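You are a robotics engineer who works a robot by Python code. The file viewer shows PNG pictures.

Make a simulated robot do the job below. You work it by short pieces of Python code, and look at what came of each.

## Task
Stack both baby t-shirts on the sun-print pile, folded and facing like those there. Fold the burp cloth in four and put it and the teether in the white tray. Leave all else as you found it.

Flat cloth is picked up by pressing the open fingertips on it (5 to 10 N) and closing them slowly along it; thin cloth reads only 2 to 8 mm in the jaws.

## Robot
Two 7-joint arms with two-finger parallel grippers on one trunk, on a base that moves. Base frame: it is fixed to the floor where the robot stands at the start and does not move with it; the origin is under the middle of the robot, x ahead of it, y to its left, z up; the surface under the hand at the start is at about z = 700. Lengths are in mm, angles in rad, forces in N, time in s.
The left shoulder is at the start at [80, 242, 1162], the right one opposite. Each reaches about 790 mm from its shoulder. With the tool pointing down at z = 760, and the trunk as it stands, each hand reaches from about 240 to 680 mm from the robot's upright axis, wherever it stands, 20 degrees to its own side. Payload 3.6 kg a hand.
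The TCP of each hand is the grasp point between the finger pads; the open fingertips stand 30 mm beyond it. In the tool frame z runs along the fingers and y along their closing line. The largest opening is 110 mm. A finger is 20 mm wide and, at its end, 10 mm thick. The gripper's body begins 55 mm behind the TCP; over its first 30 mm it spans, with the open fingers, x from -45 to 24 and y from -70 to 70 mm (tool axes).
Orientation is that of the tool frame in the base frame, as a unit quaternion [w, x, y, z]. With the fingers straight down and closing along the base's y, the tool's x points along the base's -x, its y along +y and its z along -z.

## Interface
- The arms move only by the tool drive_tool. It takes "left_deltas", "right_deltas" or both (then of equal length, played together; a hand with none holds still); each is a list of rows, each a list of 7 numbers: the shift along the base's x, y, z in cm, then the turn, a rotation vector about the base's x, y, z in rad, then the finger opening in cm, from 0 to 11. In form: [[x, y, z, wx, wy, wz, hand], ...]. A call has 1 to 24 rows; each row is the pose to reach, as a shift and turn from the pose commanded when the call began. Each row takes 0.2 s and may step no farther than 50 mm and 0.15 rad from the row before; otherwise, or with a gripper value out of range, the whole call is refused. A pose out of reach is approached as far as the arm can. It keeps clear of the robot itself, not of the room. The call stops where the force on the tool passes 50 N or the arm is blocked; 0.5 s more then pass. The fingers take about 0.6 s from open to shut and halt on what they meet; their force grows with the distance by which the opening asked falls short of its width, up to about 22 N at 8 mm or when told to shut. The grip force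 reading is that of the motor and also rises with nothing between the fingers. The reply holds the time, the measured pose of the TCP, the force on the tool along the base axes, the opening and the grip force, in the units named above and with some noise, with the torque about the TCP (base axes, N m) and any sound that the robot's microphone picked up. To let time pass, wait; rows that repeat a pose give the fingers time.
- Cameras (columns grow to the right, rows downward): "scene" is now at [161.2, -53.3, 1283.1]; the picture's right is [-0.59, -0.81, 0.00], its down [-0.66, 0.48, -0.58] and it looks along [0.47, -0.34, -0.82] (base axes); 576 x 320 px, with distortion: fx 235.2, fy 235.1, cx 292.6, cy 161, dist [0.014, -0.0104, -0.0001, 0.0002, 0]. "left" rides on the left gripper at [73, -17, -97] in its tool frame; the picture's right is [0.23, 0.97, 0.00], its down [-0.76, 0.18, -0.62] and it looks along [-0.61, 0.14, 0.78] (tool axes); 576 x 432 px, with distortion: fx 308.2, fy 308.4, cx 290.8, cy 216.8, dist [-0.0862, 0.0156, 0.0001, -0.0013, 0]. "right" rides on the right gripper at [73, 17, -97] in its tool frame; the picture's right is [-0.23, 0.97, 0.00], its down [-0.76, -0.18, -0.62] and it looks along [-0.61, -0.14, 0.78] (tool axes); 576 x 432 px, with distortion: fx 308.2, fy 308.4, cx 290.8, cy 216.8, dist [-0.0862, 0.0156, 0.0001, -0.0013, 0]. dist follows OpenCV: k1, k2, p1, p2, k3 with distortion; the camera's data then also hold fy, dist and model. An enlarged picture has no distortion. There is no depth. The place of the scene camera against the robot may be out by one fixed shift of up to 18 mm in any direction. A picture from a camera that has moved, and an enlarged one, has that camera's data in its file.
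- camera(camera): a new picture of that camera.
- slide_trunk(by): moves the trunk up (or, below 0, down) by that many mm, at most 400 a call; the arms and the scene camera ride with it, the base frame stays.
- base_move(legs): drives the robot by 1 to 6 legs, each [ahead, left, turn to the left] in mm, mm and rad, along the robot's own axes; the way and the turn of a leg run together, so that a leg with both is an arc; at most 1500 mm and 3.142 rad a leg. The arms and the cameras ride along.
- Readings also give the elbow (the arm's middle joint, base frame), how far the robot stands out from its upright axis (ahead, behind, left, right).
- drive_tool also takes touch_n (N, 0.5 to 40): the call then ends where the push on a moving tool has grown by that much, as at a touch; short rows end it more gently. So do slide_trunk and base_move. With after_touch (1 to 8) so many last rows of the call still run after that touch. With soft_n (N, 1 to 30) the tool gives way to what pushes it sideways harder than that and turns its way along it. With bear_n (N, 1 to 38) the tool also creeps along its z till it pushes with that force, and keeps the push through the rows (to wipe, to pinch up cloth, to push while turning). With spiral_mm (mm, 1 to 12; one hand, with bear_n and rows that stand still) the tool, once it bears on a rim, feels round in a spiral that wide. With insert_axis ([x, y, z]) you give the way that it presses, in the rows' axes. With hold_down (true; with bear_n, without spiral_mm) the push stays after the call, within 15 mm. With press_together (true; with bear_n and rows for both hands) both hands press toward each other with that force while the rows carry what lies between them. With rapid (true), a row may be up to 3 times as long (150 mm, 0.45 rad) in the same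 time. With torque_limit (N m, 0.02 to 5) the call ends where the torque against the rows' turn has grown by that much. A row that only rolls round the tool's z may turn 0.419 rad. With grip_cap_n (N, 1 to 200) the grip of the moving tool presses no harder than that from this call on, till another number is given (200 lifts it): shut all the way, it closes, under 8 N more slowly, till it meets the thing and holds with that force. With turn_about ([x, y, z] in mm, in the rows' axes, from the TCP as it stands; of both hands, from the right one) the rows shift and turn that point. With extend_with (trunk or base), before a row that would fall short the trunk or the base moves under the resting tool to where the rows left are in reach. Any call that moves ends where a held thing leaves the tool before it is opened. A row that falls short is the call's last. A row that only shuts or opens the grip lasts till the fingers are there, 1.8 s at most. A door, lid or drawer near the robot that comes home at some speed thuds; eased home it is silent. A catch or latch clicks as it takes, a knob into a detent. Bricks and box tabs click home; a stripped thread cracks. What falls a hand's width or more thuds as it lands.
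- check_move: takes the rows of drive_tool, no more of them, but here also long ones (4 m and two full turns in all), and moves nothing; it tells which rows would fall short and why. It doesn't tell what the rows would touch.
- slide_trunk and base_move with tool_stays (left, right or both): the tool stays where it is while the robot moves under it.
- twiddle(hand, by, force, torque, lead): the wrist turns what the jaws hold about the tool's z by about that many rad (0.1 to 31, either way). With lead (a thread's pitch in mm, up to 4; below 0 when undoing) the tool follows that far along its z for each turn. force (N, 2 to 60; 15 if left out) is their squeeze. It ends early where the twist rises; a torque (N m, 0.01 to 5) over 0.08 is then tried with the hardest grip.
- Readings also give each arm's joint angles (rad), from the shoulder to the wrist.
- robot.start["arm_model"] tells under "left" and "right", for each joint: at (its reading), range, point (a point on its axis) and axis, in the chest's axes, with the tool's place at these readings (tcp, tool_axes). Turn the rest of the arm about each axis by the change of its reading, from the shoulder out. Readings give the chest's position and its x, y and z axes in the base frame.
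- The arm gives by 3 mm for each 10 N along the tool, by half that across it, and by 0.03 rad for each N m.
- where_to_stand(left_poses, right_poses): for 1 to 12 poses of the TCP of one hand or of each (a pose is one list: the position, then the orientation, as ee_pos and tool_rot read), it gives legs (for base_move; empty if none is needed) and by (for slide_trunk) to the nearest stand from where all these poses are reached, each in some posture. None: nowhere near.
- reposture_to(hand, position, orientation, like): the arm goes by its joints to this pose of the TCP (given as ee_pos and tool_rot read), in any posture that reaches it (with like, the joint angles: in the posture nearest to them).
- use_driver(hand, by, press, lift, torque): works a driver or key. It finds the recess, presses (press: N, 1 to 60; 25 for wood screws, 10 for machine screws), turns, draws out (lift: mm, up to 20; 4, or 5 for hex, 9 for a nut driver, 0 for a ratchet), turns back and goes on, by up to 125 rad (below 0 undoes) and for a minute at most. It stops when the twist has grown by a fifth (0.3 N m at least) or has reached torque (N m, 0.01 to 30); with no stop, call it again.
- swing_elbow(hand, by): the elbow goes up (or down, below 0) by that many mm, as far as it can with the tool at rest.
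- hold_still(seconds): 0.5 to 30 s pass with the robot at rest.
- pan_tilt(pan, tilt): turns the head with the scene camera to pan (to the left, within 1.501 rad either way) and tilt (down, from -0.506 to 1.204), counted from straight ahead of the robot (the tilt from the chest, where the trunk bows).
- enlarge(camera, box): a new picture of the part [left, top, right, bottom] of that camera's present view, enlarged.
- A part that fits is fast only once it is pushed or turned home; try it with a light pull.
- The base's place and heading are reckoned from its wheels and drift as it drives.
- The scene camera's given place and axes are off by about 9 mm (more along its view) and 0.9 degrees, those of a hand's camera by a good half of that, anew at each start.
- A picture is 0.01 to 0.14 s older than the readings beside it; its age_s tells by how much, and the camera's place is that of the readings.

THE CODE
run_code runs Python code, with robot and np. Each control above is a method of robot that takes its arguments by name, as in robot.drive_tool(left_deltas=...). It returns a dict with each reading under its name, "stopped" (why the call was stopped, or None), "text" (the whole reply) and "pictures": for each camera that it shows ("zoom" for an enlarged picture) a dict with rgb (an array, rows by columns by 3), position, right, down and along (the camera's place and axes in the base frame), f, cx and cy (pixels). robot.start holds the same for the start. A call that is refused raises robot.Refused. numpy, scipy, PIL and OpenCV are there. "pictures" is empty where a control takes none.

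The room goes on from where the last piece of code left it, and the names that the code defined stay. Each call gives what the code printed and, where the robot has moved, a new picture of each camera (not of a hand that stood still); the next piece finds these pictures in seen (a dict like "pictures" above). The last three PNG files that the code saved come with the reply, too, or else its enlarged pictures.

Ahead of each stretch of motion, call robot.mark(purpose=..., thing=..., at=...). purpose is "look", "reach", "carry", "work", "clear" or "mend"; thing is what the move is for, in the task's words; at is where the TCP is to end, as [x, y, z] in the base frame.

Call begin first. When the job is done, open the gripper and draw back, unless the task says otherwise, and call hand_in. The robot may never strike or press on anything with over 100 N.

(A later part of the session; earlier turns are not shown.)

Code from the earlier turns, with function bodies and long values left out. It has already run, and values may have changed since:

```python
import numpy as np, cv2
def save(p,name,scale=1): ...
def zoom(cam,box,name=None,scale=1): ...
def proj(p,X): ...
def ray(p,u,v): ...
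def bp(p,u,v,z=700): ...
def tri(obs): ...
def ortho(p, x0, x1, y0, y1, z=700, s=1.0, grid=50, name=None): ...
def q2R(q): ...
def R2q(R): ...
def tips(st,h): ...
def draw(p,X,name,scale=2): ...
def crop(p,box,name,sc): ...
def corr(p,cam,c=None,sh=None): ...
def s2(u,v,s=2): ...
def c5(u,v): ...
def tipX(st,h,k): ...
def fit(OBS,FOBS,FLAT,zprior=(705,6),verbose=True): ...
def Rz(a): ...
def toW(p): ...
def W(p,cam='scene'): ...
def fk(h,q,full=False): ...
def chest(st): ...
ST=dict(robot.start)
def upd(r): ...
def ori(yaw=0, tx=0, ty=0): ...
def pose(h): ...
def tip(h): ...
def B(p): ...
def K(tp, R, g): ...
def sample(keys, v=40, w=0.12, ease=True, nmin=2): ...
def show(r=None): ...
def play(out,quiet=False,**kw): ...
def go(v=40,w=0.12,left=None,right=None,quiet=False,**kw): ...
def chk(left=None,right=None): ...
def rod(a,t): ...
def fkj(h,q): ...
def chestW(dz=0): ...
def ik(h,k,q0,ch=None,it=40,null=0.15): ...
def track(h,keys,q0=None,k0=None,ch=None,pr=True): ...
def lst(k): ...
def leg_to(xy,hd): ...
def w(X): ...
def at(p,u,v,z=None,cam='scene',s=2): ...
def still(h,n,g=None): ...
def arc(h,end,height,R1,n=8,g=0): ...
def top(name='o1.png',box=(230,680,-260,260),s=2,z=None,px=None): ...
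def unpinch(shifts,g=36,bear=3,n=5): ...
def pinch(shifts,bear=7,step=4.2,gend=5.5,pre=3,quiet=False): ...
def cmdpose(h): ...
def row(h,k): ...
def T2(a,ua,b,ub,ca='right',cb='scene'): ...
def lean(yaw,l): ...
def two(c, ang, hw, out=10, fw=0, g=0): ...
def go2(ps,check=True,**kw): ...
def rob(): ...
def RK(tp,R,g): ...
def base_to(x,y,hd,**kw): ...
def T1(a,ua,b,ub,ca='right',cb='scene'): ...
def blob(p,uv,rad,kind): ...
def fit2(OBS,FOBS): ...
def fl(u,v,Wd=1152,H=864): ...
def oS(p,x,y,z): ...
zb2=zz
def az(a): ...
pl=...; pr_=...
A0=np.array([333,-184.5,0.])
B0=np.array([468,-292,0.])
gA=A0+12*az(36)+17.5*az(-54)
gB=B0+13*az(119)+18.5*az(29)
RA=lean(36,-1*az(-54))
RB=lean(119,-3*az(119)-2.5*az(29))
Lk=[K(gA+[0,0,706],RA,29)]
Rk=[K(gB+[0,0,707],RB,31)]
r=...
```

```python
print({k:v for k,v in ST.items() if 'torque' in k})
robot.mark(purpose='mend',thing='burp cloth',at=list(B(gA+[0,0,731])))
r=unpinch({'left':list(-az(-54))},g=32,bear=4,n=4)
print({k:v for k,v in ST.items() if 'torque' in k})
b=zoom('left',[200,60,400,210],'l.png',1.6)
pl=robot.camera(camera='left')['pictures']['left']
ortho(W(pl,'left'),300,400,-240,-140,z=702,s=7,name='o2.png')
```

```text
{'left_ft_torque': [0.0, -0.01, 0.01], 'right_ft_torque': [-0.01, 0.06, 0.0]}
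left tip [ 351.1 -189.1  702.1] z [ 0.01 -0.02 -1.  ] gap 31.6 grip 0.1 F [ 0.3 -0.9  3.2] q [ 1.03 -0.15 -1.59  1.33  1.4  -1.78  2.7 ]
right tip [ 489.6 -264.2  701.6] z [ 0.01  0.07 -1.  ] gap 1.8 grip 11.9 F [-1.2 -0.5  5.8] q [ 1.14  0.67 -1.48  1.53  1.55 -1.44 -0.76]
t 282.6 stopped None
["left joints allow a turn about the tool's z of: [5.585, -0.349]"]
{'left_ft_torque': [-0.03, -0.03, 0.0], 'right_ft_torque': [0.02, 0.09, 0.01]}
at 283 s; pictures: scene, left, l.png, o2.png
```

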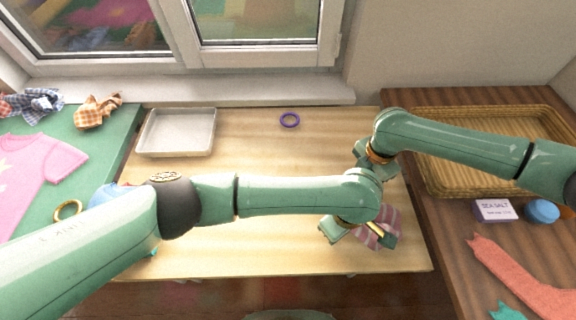

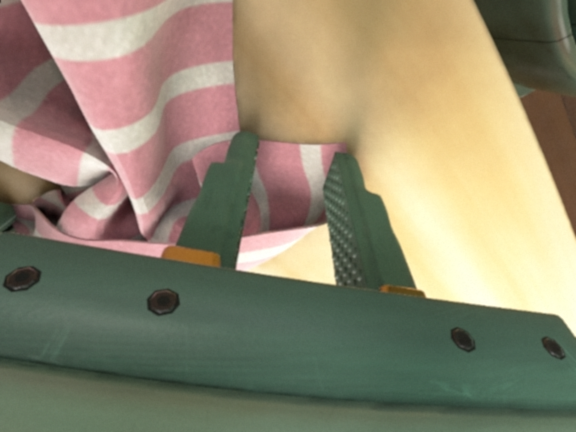

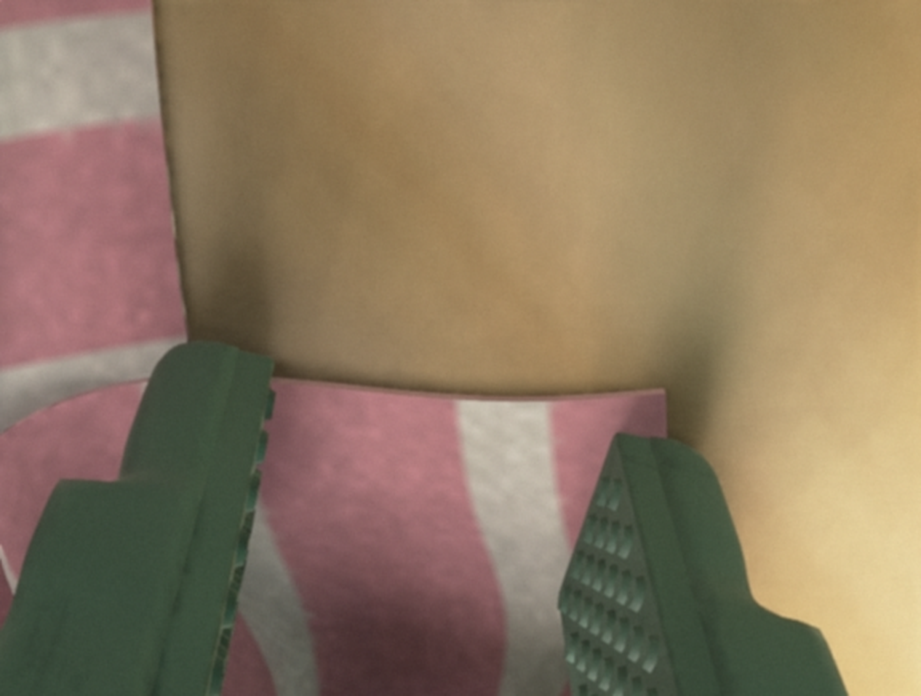

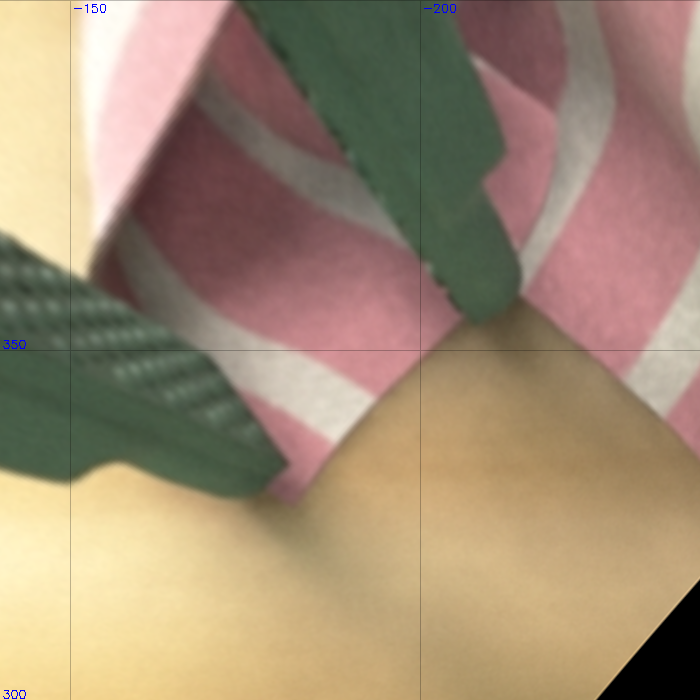

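```python
t0=tip('left');RA=lean(36,-0.2*az(-54))
c=np.array([t0[0],t0[1],0])-6.5*az(-54)+1*az(36)
r=go(v=8,left=[K(t0+[0,0,6]-2*az(-54),RA,32),K(c+[0,0,706],RA,32),K(c+[0,0,704],RA,32)],quiet=True)
r=pinch({'left':list(az(-54))},bear=9,step=3.4,gend=5,pre=4)
print({k:v for k,v in ST.items() if 'torque' in k})
b=zoom('left',[200,60,400,210],'l.png',1.6)
```

```text
left tip [ 355.8 -194.6  701.7] z [ 0.01  0.01 -1.  ] gap 2.0 grip 20.8 F [-1.1  2.5  8.8] q [ 1.03 -0.2  -1.59  1.25  1.42 -1.79  2.67]
right tip [ 489.5 -264.1  701.7] z [ 0.01  0.07 -1.  ] gap 1.8 grip 11.1 F [-0.8 -0.6  5.1] q [ 1.14  0.67 -1.48  1.53  1.55 -1.44 -0.76]
t 286.4 stopped None
["left joints allow a turn about the tool's z of: [5.585, -0.349]"]
{'left_ft_torque': [-0.01, -0.06, 0.01], 'right_ft_torque': [-0.01, 0.04, 0.0]}
at 286 s; pictures: scene, left, l.png
```

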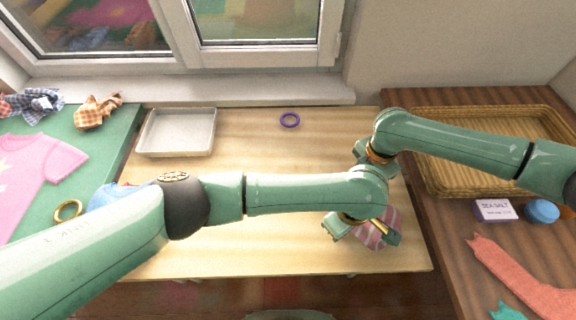

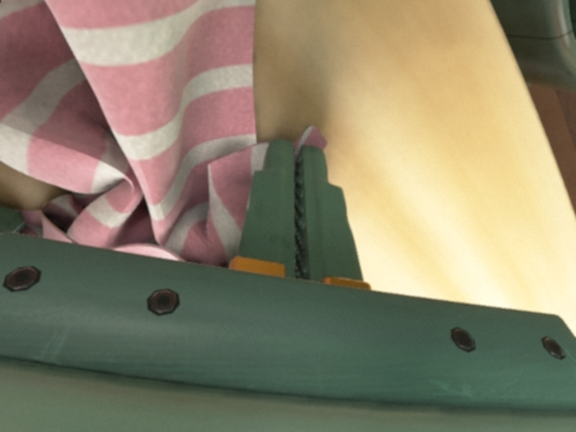

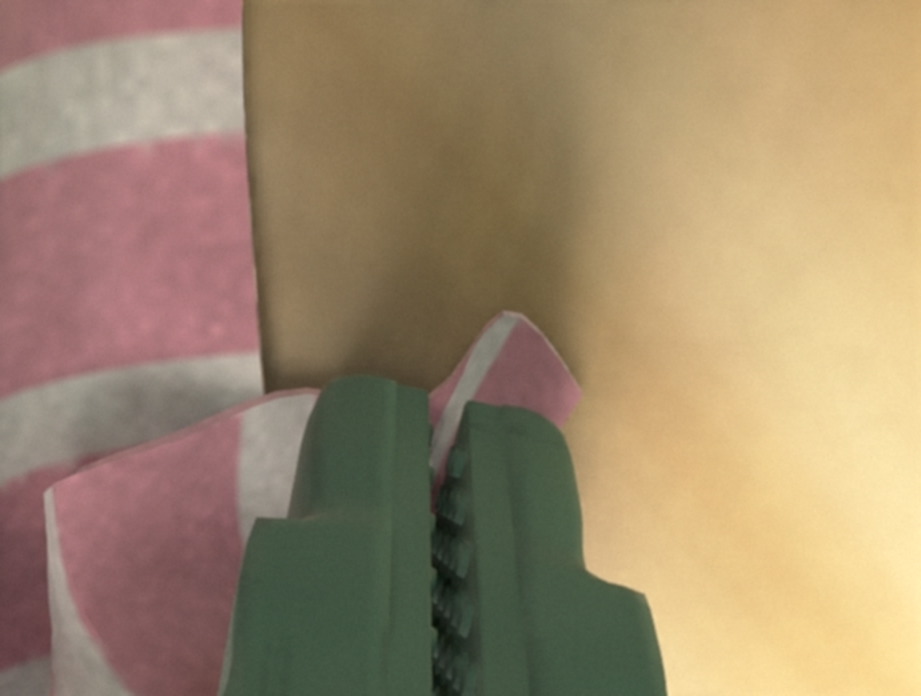

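```python
def two2(c,ang,hw,yl,yr,out=10,fw=0,g=0):
    n=az(ang);e=az(ang+90);c=np.array(c,float)
    return K(c+hw*e,lean(yl,out*e+fw*n),g),K(c-hw*e,lean(yr,-out*e+fw*n),g)
ps=[(K((356,-191,755),lean(25,[0,0]),0),K((492,-264,755),lean(120,[2,-4]),0)),
    two2((445,-190,855),45,82,-22,118,8,-6),two2((505,-120,960),16,86,-72,104,12,-18)]
robot.mark(purpose='carry',thing='burp cloth',at=list(B([505,-120,990])))
r=go2(ps,v=36,w=0.135)
b=zoom('scene',[200,30,440,260],'s.png',1.5)
```

```text
left tip [482.2 -36.3 958.8] z [ 0.35 -0.1  -0.93] gap 2.0 grip 20.0 F [-0.   0.1 -0.1] q [ 1.37  0.35 -1.17  1.99  1.8  -2.27  0.98]
right tip [ 529.  -203.4  958.9] z [ 0.24  0.28 -0.93] gap 1.8 grip 11.4 F [-0.1  0.2  0.1] q [ 1.54  0.77 -1.32  1.9   1.87 -1.62 -0.23]
t 290.2 stopped None
["left joints allow a turn about the tool's z of: [4.189, -2.094]", "right joints allow a turn about the tool's z of: [3.316, -2.793]"]
at 290 s; pictures: scene, right, left, s.png
```

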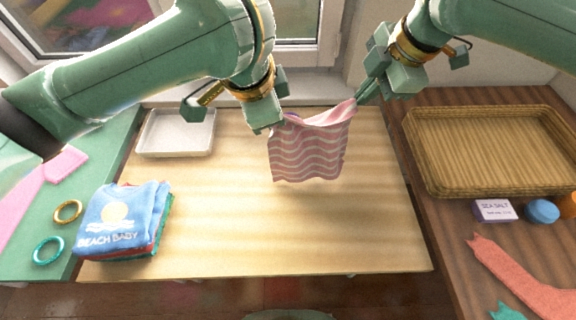

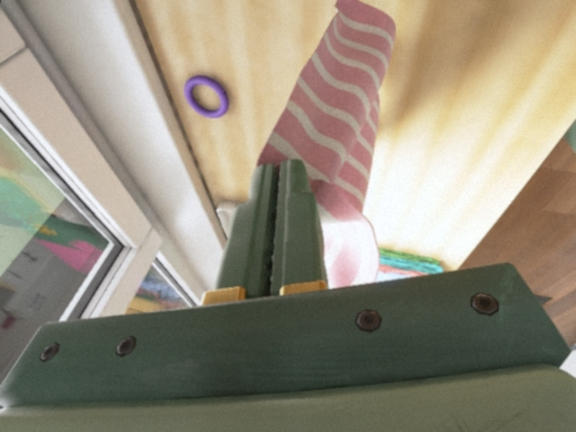

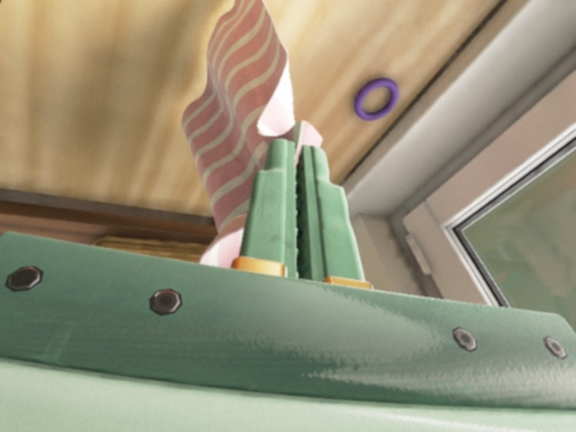

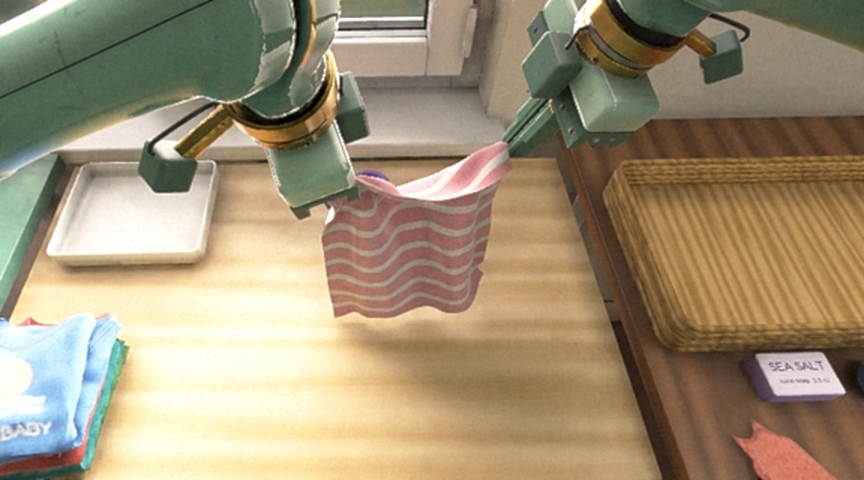

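```python
sc=seen['scene'];rc=seen['right'];lc=seen['left']
zs=zoom('scene',[255,85,375,195],'s.png',1.6)
zr=zoom('right',[230,0,430,300],'r.png',1.6);zl=zoom('left',[150,0,350,280],'l.png',1.6)
print(zs['rgb'].shape,zr['rgb'].shape,zl['rgb'].shape)
print(T1(rc,(336,8),sc,(342,161),'right','scene'),T1(lc,(183,122),sc,(337,178),'left','scene'))
```

```text
(320, 576, 3) (435, 576, 3) (435, 576, 3)
(array([ 533.6, -207.9,  751.9]), [7.1, 7.1]) (array([ 493.2, -199.8,  715.6]), [1.4, 1.4])
at 293 s; pictures: s.png, r.png, l.png
```

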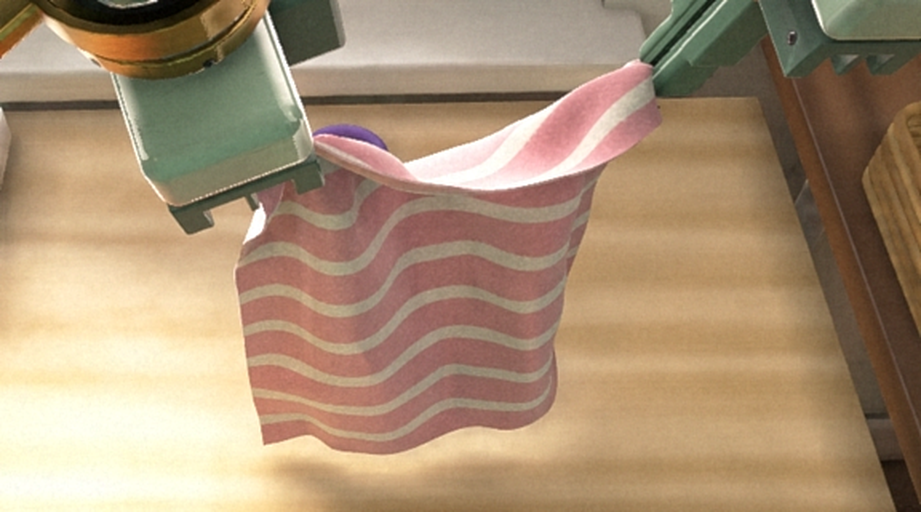

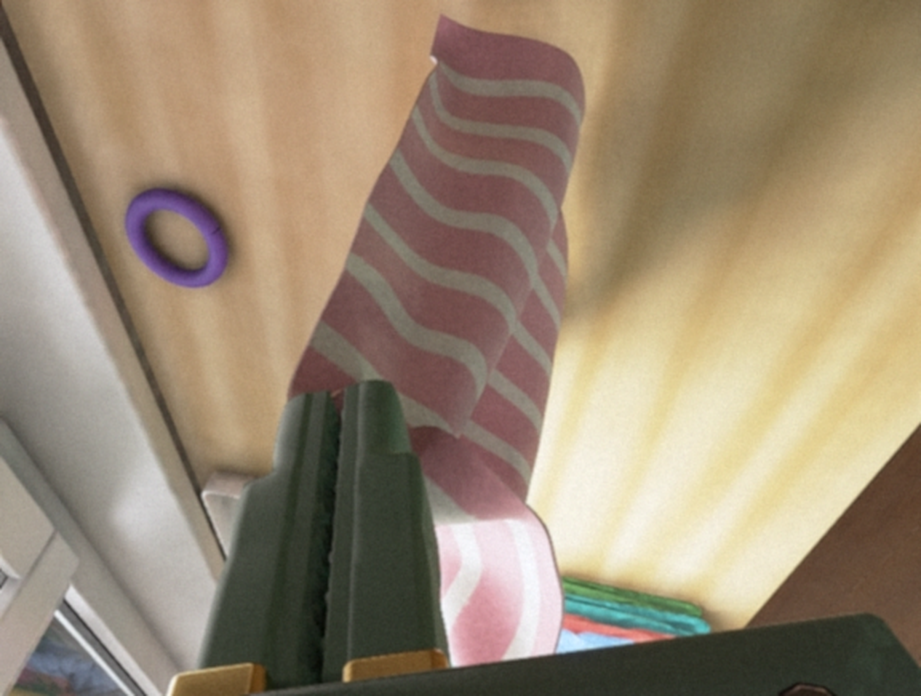

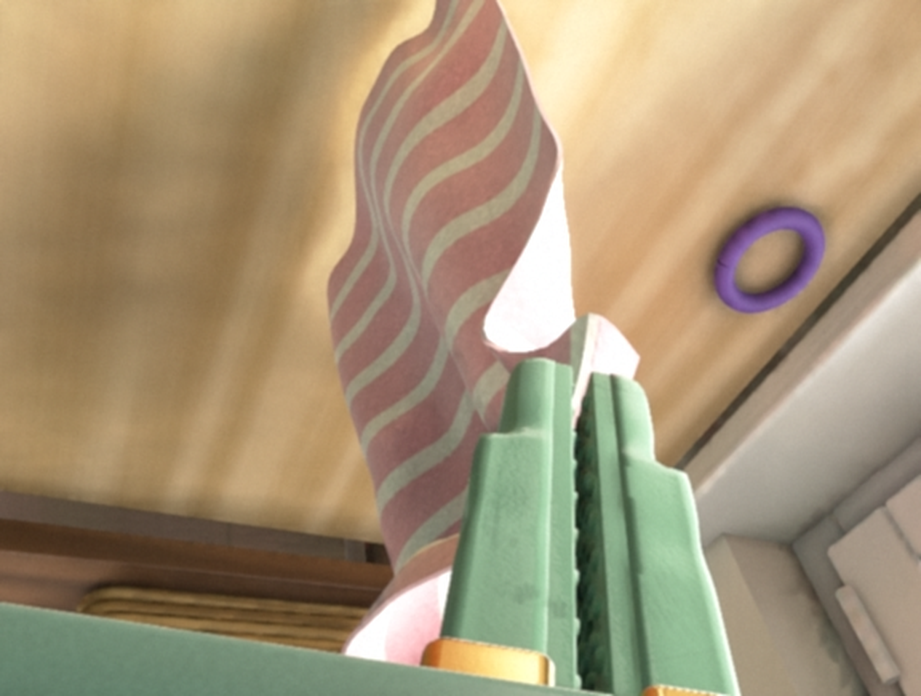

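```python
ps=[two2((560,-88,968),7,99,-82,97,14,-22),two2((606,-62,968),0,109,-90,90,16,-25)]
robot.mark(purpose='work',thing='burp cloth',at=list(B([594,-62,994])))
r=go2(ps,v=28)
zs=zoom('scene',[215,45,375,175],'s.png',1.8)
```

```text
left tip [606.1  46.1 968.3] z [ 0.42 -0.28 -0.86] gap 2.0 grip 20.6 F [-0.2 -6.   0.2] q [ 1.18  0.45 -0.77  1.71  1.54 -1.94 -0.08]
right tip [ 605.4 -168.6  968.1] z [ 0.42  0.27 -0.87] gap 1.8 grip 11.2 F [0.5 6.2 0.1] q [ 1.54  0.61 -1.31  1.7   1.63 -1.52 -0.04]
t 295.1 stopped None
["left joints allow a turn about the tool's z of: [2.793, -2.967]", "right joints allow a turn about the tool's z of: [2.967, -2.967]"]
at 295 s; pictures: scene, right, left, s.png
```

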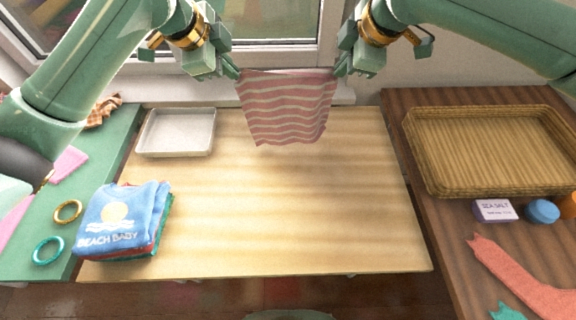

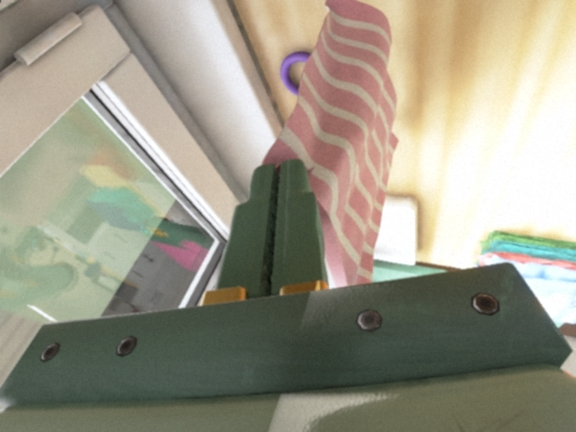

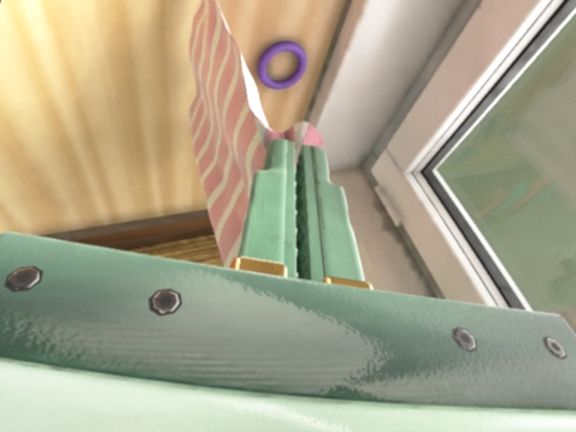

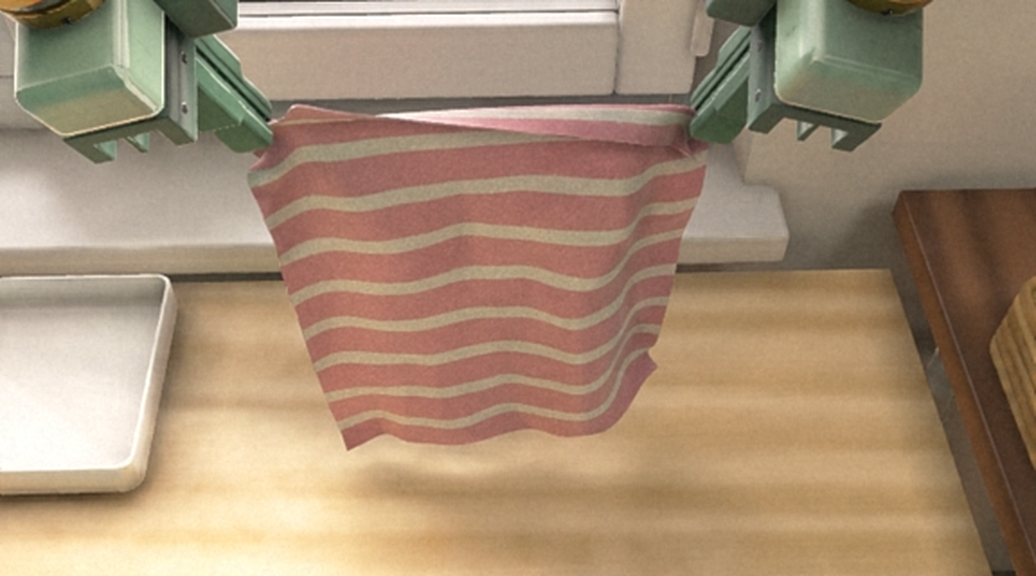

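```python
yc=-61;hw=104.5
ps=[two((590,yc,940),0,hw,16,-25),two((540,yc,895),0,hw,16,-25),two((470,yc,840),0,hw,15,-25),two((395,yc,785),0,hw,13,-22),two((325,yc,742),0,hw,12,-18)]
robot.mark(purpose='work',thing='burp cloth',at=list(B([316,yc,770])))
r=go2(ps,v=26)
zz=top(box=(260,640,-260,140),s=2.5,z=702)
```

```text
left tip [324.1  43.  742.4] z [ 0.31 -0.2  -0.93] gap 2.0 grip 21.1 F [ 0.1 -1.9  0.2] q [ 0.39  0.69 -1.07  2.33  0.84 -1.78  0.22]
right tip [ 325.  -167.1  741.8] z [ 0.31  0.2  -0.93] gap 1.8 grip 11.5 F [-0.3  2.1  0. ] q [ 0.96  0.74 -1.68  2.31  0.85 -1.6   0.58]
t 298.6 stopped None
["left joints allow a turn about the tool's z of: [4.189, -2.793]", "right joints allow a turn about the tool's z of: [3.665, -4.189]"]
at 299 s; pictures: scene, right, left, o1.png
```

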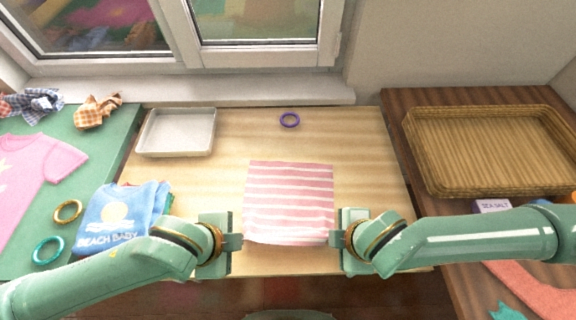

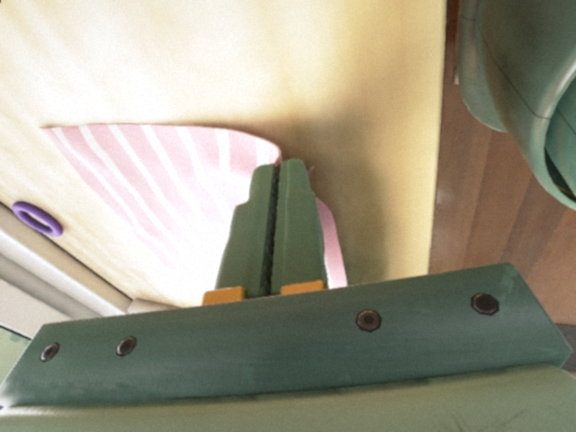

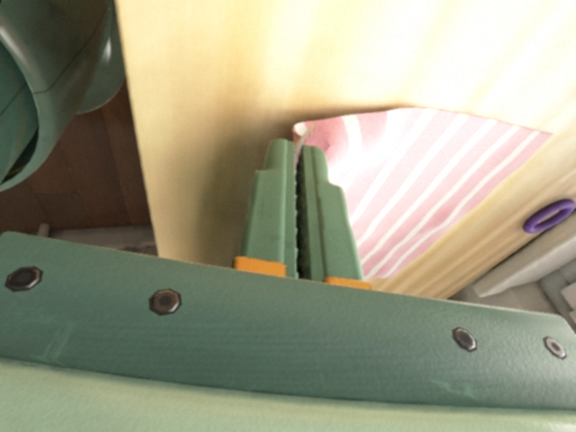

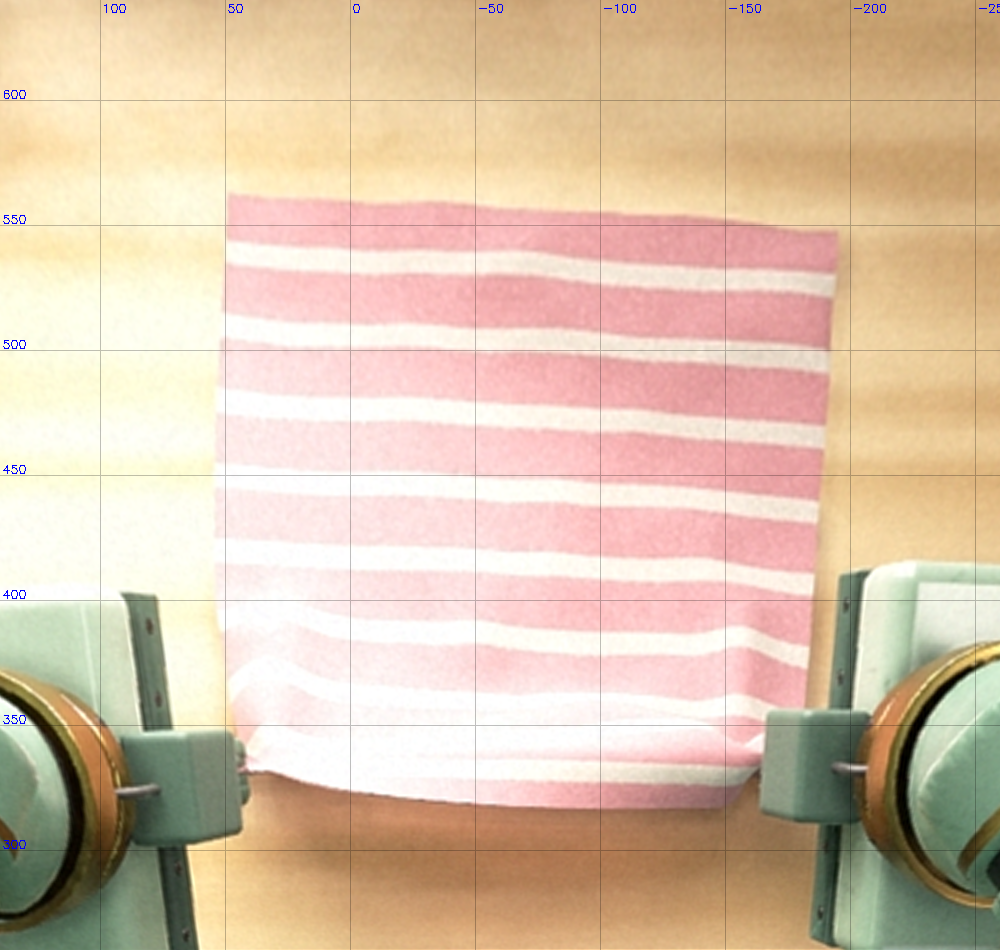

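```python
Lk=arc('left',(532,37,715),58,lean(-94,[18,10]),n=8);Rk=arc('right',(504,-169.5,716),50,lean(86,[26,-12]),n=8)
r=chk(Lk,Rk)
if 'every row' in r['text']:
    robot.mark(purpose='work',thing='burp cloth',at=list(B([541,42,743])))
    r=go(v=28,left=Lk,right=Rk)
    zz=top(box=(360,640,-240,100),s=3,z=704)
```

```text
every row is in reach
left tip [532.9  36.8 715.3] z [-0.31 -0.17 -0.94] gap 2.0 grip 20.1 F [-0.1 -0.3  0.6] q [ 1.09  0.09 -0.88  0.71  1.66 -1.99 -0.55]
right tip [ 504.1 -168.4  716.4] z [-0.44  0.2  -0.88] gap 1.8 grip 11.3 F [ 0.2  0.6 -0.4] q [ 1.24  0.16 -1.43  0.67  2.21 -1.85 -0.45]
t 301.2 stopped None
["left joints allow a turn about the tool's z of: [2.443, -3.491]", "right joints allow a turn about the tool's z of: [3.665, -2.618]"]
at 301 s; pictures: scene, right, left, o1.png
```

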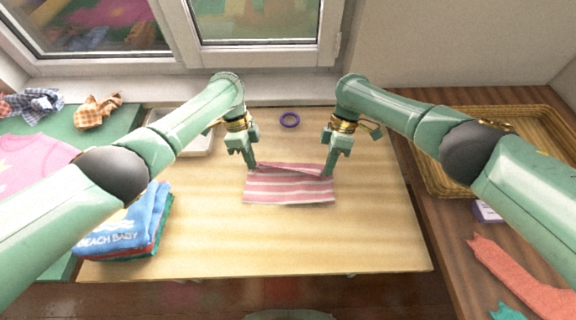

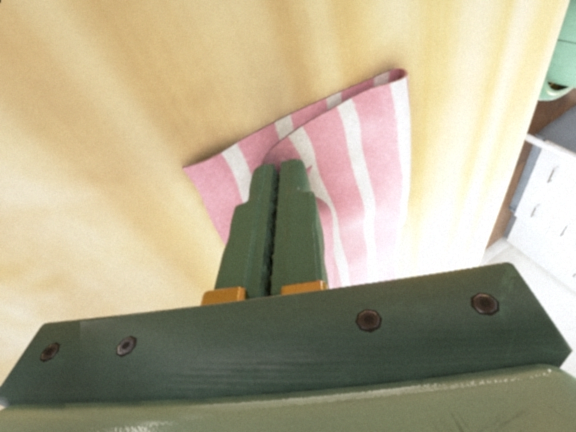

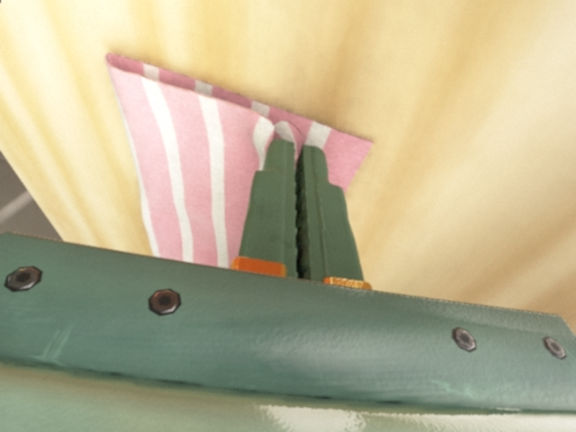

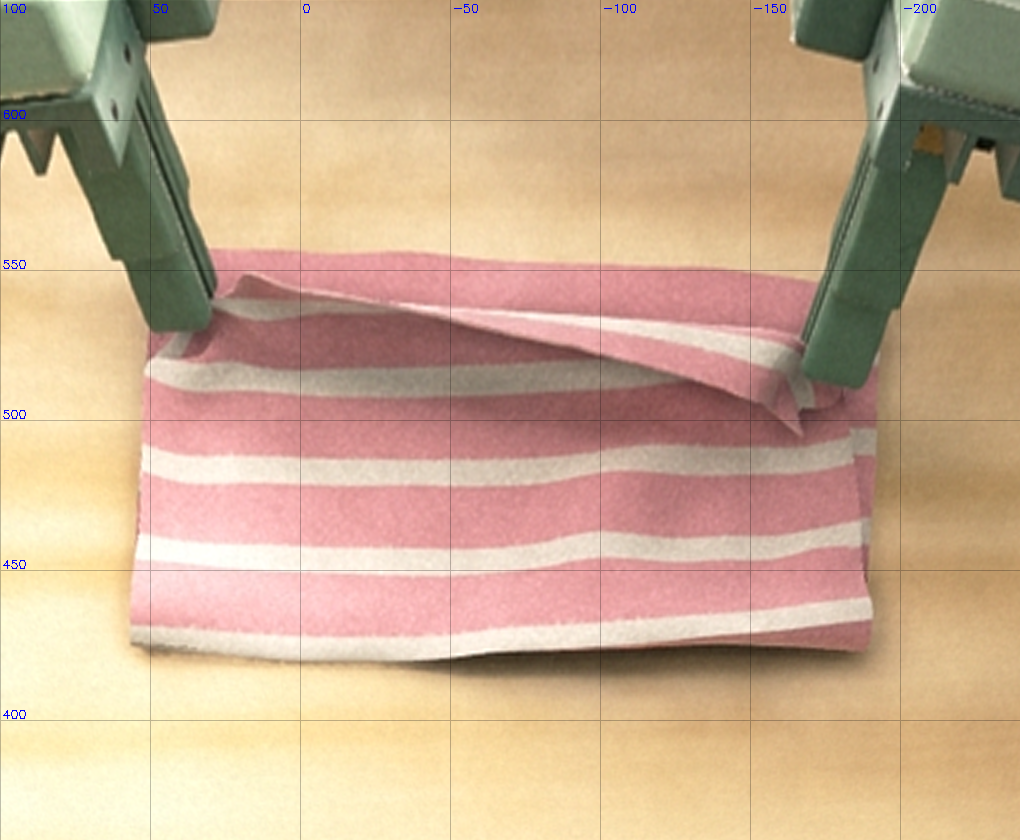

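```python
r=go(v=10,right=[K((492,-169,716),lean(86,[26,-12]),0)],quiet=True)
Lk=[K((537,37,715),lean(-94,[17,10]),16),K((550,37,712),lean(-94,[8,10]),18),K((570,37,713),lean(-94,[-2,10]),18),K((566,52,770),lean(-100,[-4,10]),30)]
Rk=[K((497,-170,717),lean(86,[25,-12]),16),K((520,-172,712),lean(86,[12,-12]),18),K((552,-174,712),lean(86,[0,-11]),18),K((545,-200,770),lean(86,[-2,-10]),30)]
r=chk(Lk,Rk)
if 'every row' in r['text']:
    robot.mark(purpose='clear',thing='burp cloth',at=list(B([564,57,800])))
    r=go(v=16,left=Lk,right=Rk)
    zz=top(box=(360,640,-240,100),s=3,z=704)
```

```text
every row is in reach
left tip [565.4  52.2 769.9] z [ 0.07 -0.17 -0.98] gap 28.8 grip 0.0 F [-0.1  0.2  0.2] q [ 1.    0.34 -0.9   1.32  1.48 -1.85 -0.47]
right tip [ 544.9 -199.8  770.1] z [ 0.03  0.17 -0.98] gap 29.2 grip 0.0 F [-0.   0.1  0.5] q [ 1.31  0.53 -1.48  1.42  1.74 -1.46 -0.2 ]
t 304.7 stopped None
["left joints allow a turn about the tool's z of: [2.443, -3.491]", "right joints allow a turn about the tool's z of: [3.491, -2.793]"]
at 305 s; pictures: scene, right, left, o1.png
```

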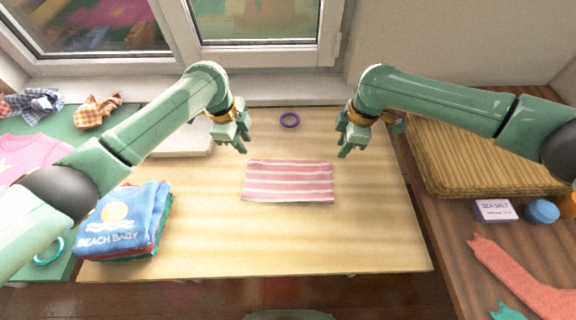

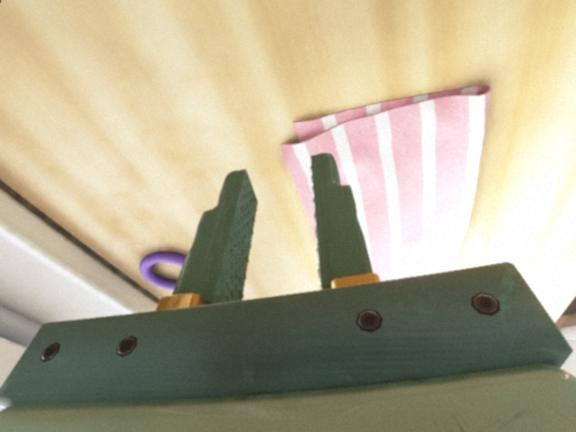

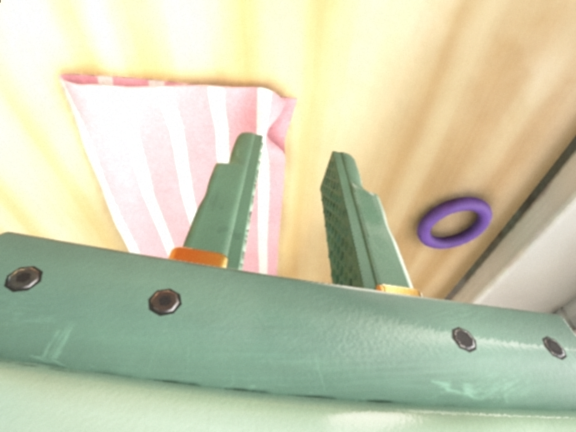

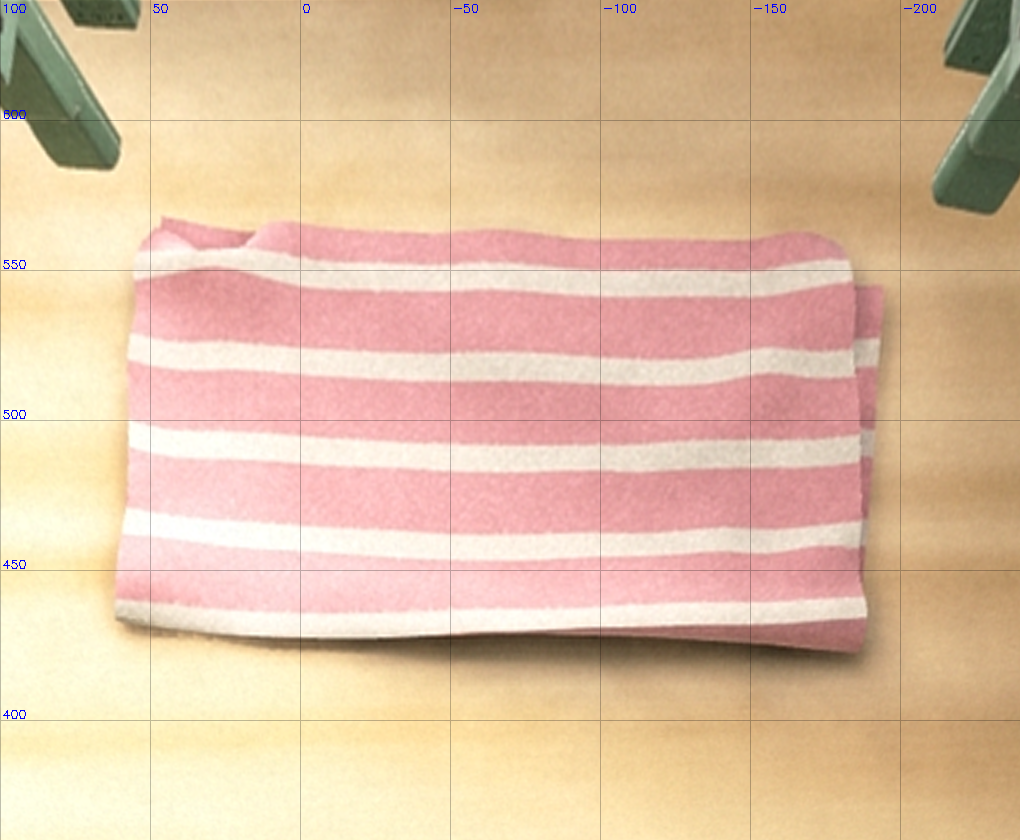

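```python
robot.mark(purpose='reach',thing='burp cloth',at=list(B([528,-165,735])))
r=base_to(83,-68,0,tool_stays='both')
zz=top(box=(380,620,-240,100),s=3,z=704)
zs=zoom('scene',[225,150,355,260],'s.png',1.8)
```

```text
[86.38  0.05 -0.  ]
left tip [565.7  52.3 769.2] z [ 0.07 -0.17 -0.98] gap 28.8 grip 0.0 F [0.1 0.1 0.1] q [ 0.86  0.51 -0.96  1.74  1.51 -1.91 -0.21]
right tip [ 545.1 -199.6  769.7] z [ 0.03  0.17 -0.98] gap 29.2 grip 0.1 F [-0.1 -0.   0.6] q [ 1.27  0.69 -1.54  1.81  1.61 -1.45  0.07]
t 307.0 stopped None
(array([ 89.216, -67.607,   0.   ]), np.float64(0.09239276068283389))
at 307 s; pictures: scene, o1.png, s.png
```

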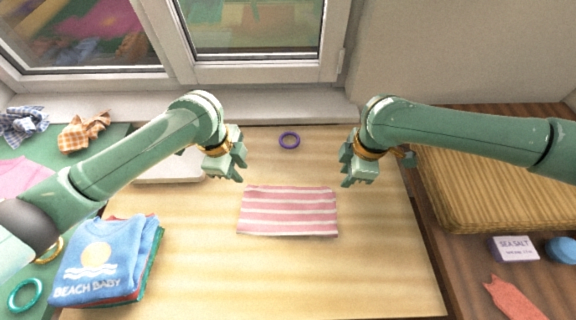

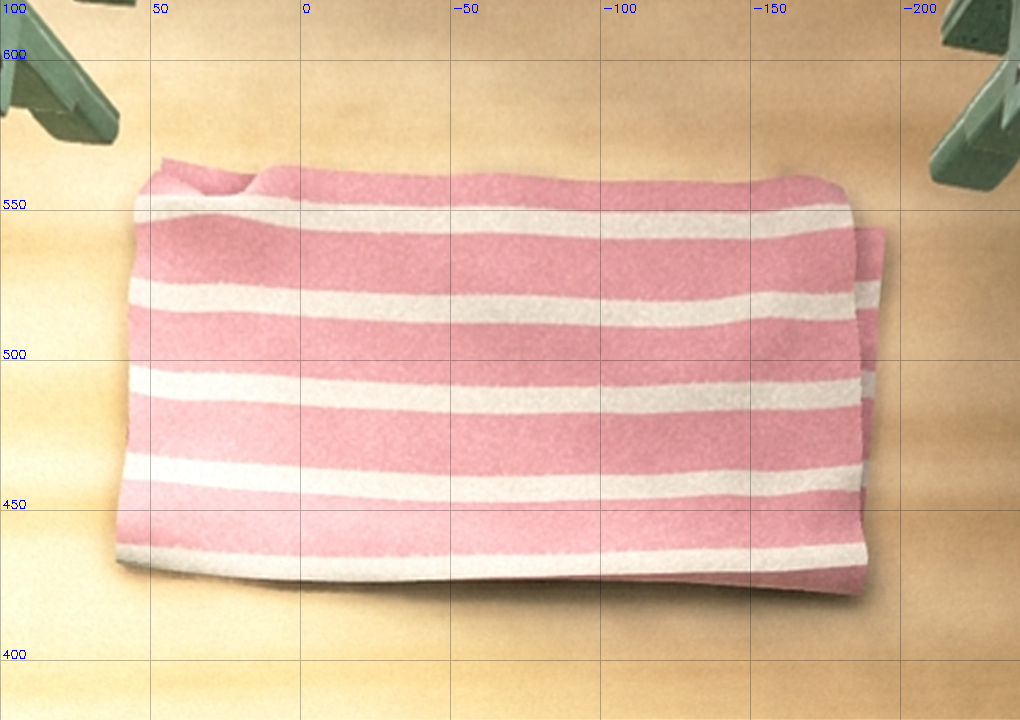

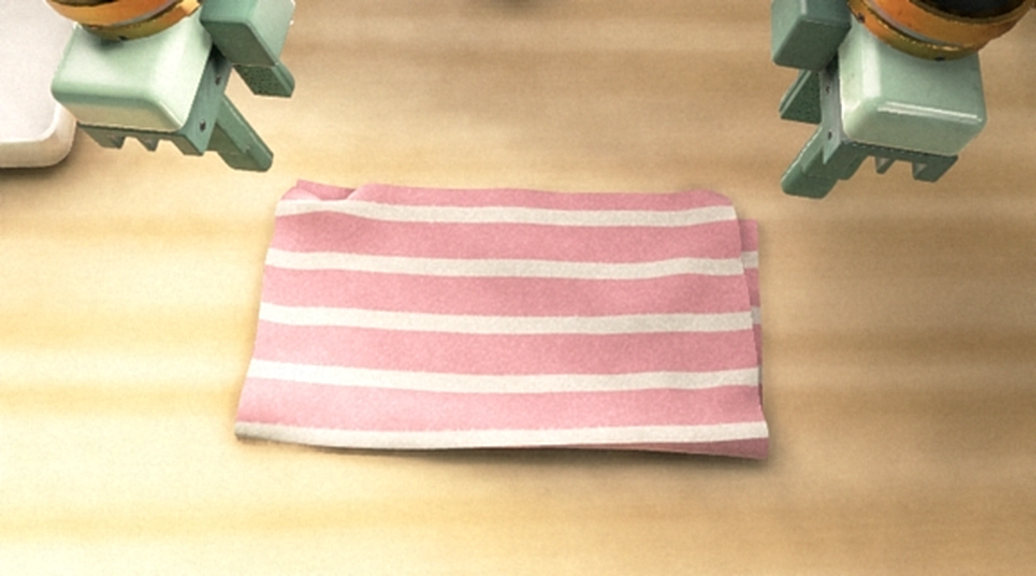

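```python
RL=lean(-180,[5,0]);RR=lean(0,[-14,0])
Lk=[K((552,-55,768),lean(-142,[2,5]),32),K((529,-163,735),RL,32)]
Rk=[K((475,-205,768),lean(42,[-10,-5]),32),K((440,-168,735),RR,32)]
Lf=[K((528,-150,702),RL,0),K((534,-70,768),lean(-180,[5,10]),0),K((541,12,716),lean(-180,[5,22]),0)]
Rf=[K((442,-153,702),RR,0),K((448,-65,770),lean(0,[-14,10]),0),K((455,24,716),lean(0,[-14,22]),0)]
r=chk(Lk+Lf,Rk+Rf);track('left',Lk+Lf);track('right',Rk+Rf)
if 'every row' in r['text']:
    r=go(v=40,w=0.135,left=Lk,right=Rk)
    pl=robot.camera(camera='left')['pictures']['left'];pr_=robot.camera(camera='right')['pictures']['right']
    ortho(W(pl,'left'),480,600,-230,-110,z=703,s=6,name='o2.png')
    ortho(W(pr_,'right'),380,500,-230,-110,z=706,s=6,name='o3.png')
```

```text
every row is in reach
left [552. -55. 768.] err 0 [ 1.03  0.2  -1.17  1.5   1.59 -2.01 -0.7 ] elb [410. 211. 969.] wr [560. -36. 987.]
left [ 529. -163.  735.] err 0 [ 1.1  -0.18 -1.33  1.03  1.54 -1.89 -1.38] elb [412.  90. 988.] wr [ 548. -163.  954.]
left [ 528. -150.  702.] err 0 [ 1.06 -0.16 -1.37  0.99  1.48 -1.79 -1.47] elb [406.  97. 977.] wr [ 547. -150.  921.]
left [534. -70. 768.] err 0 [ 1.08  0.24 -1.27  1.53  1.66 -1.83 -1.4 ] elb [417. 223. 981.] wr [553. -32. 984.]
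left [541.  12. 716.] err 0 [ 0.87  0.5  -1.1   1.55  1.6  -1.54 -1.86] elb [360. 302. 952.] wr [560.  94. 919.]
right [ 475. -205.  768.] err 0 [ 1.17  0.76 -1.6   2.16  1.32 -1.62  1.21] elb [ 375. -503. 1031.] wr [ 437. -224.  984.]
right [ 440. -168.  735.] err 0 [ 0.99  0.58 -1.59  2.15  1.17 -1.89  2.19] elb [ 369. -456.  974.] wr [ 387. -168.  948.]
right [ 442. -153.  702.] err 0 [ 0.92  0.52 -1.6   2.03  1.07 -1.82  2.13] elb [ 362. -438.  955.] wr [ 389. -153.  915.]
right [448. -65. 770.] err 0 [ 1.12  0.12 -1.63  1.86  1.59 -2.33  2.57] elb [ 422. -315.  981.] wr [395. -27. 980.]
right [455.  24. 716.] err 0 [ 1.04 -0.34 -1.71  1.13  1.49 -2.26  2.38] elb [ 382. -176.  977.] wr [403. 106. 914.]
left tip [ 528.  -163.1  735.6] z [-0.09  0.   -1.  ] gap 31.8 grip 0.1 F [0.1 0.1 0.3] q [ 1.04 -0.2  -1.24  1.03  1.48 -1.96 -1.39]
right tip [ 439.5 -167.6  735.5] z [ 0.24 -0.   -0.97] gap 32.0 grip 0.1 F [0.1 0.1 0.7] q [ 1.02  0.58 -1.63  2.15  1.17 -1.88  2.21]
t 310.2 stopped None
["left joints allow a turn about the tool's z of: [1.571, -4.363]", "right joints allow a turn about the tool's z of: [1.745, -5.585]"]
at 310 s; pictures: scene, right, left, o2.png, o3.png
```

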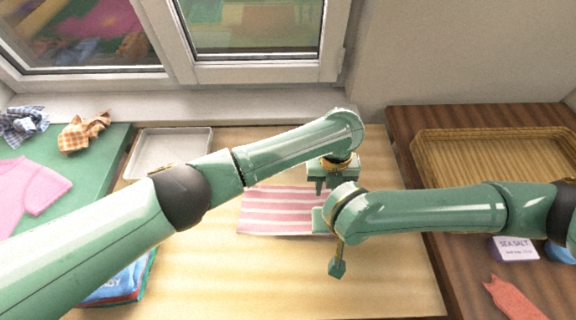

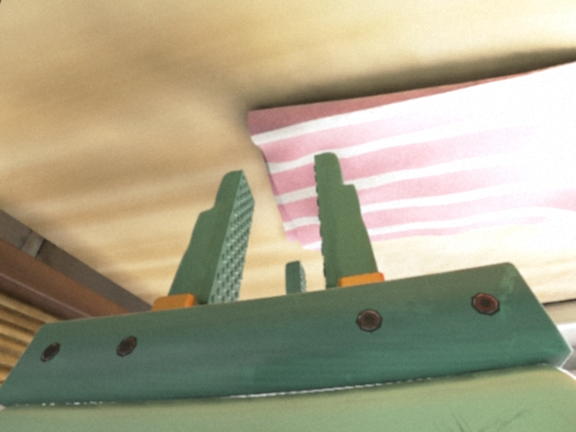

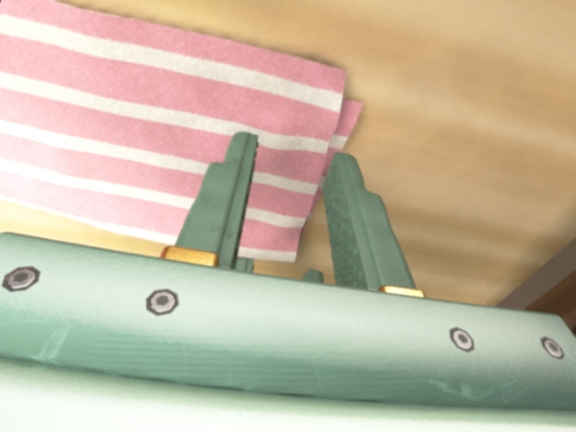

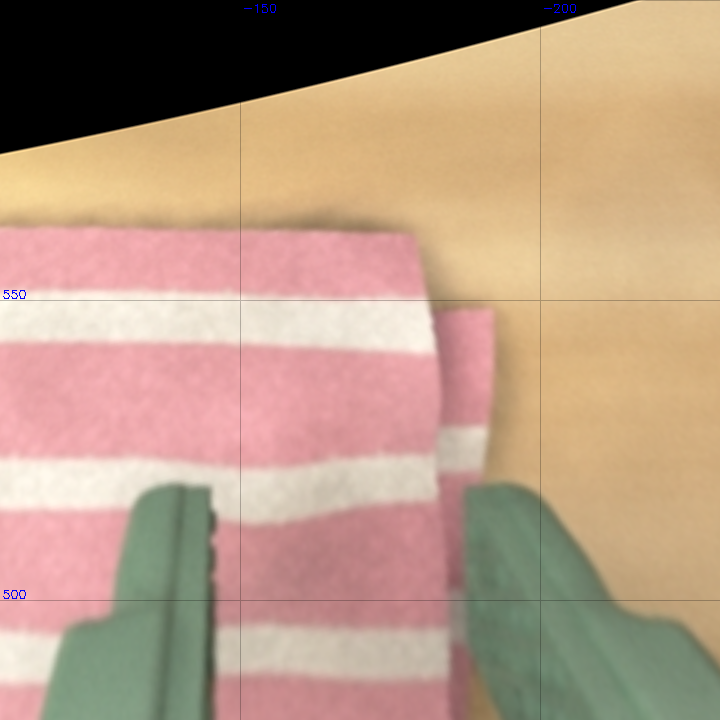

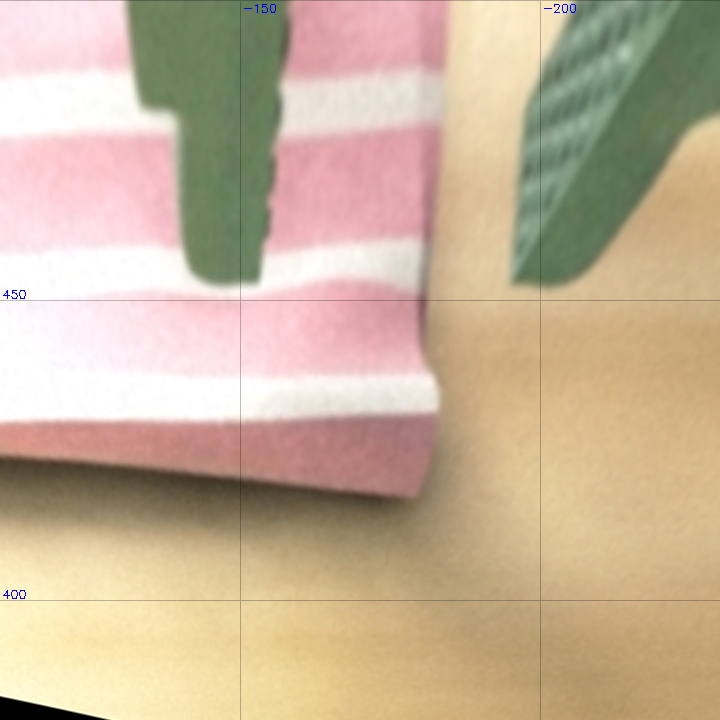

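```python
r=go(v=20,left=[K((531,-162.5,706),lean(-180,[4,0]),32)],right=[K((442,-160,708),lean(0,[-13,0]),32)],quiet=True)
robot.mark(purpose='work',thing='burp cloth',at=list(B([533,-149,732])))
r=pinch({'left':[0,1,0],'right':[0,1,0]},bear=9,step=3.5,gend=6,pre=4)
a=zoom('right',[190,60,390,210],'r.png',1.5);b=zoom('left',[200,50,400,200],'l.png',1.5)
```

```text
left tip [ 530.6 -150.4  702.8] z [-0.07 -0.01 -1.  ] gap 7.8 grip 21.0 F [-0.5 -0.9 10.6] q [ 1.   -0.17 -1.26  1.    1.38 -1.84 -1.48]
right tip [ 443.2 -147.2  706.5] z [ 0.23 -0.   -0.97] gap 2.8 grip 10.3 F [ 0.3 -2.5  9.6] q [ 0.97  0.5  -1.63  2.02  1.11 -1.81  2.15]
t 313.8 stopped None
["left joints allow a turn about the tool's z of: [1.396, -4.189]", "right joints allow a turn about the tool's z of: [1.745, -3.142]"]
at 314 s; pictures: scene, right, left, r.png, l.png
```

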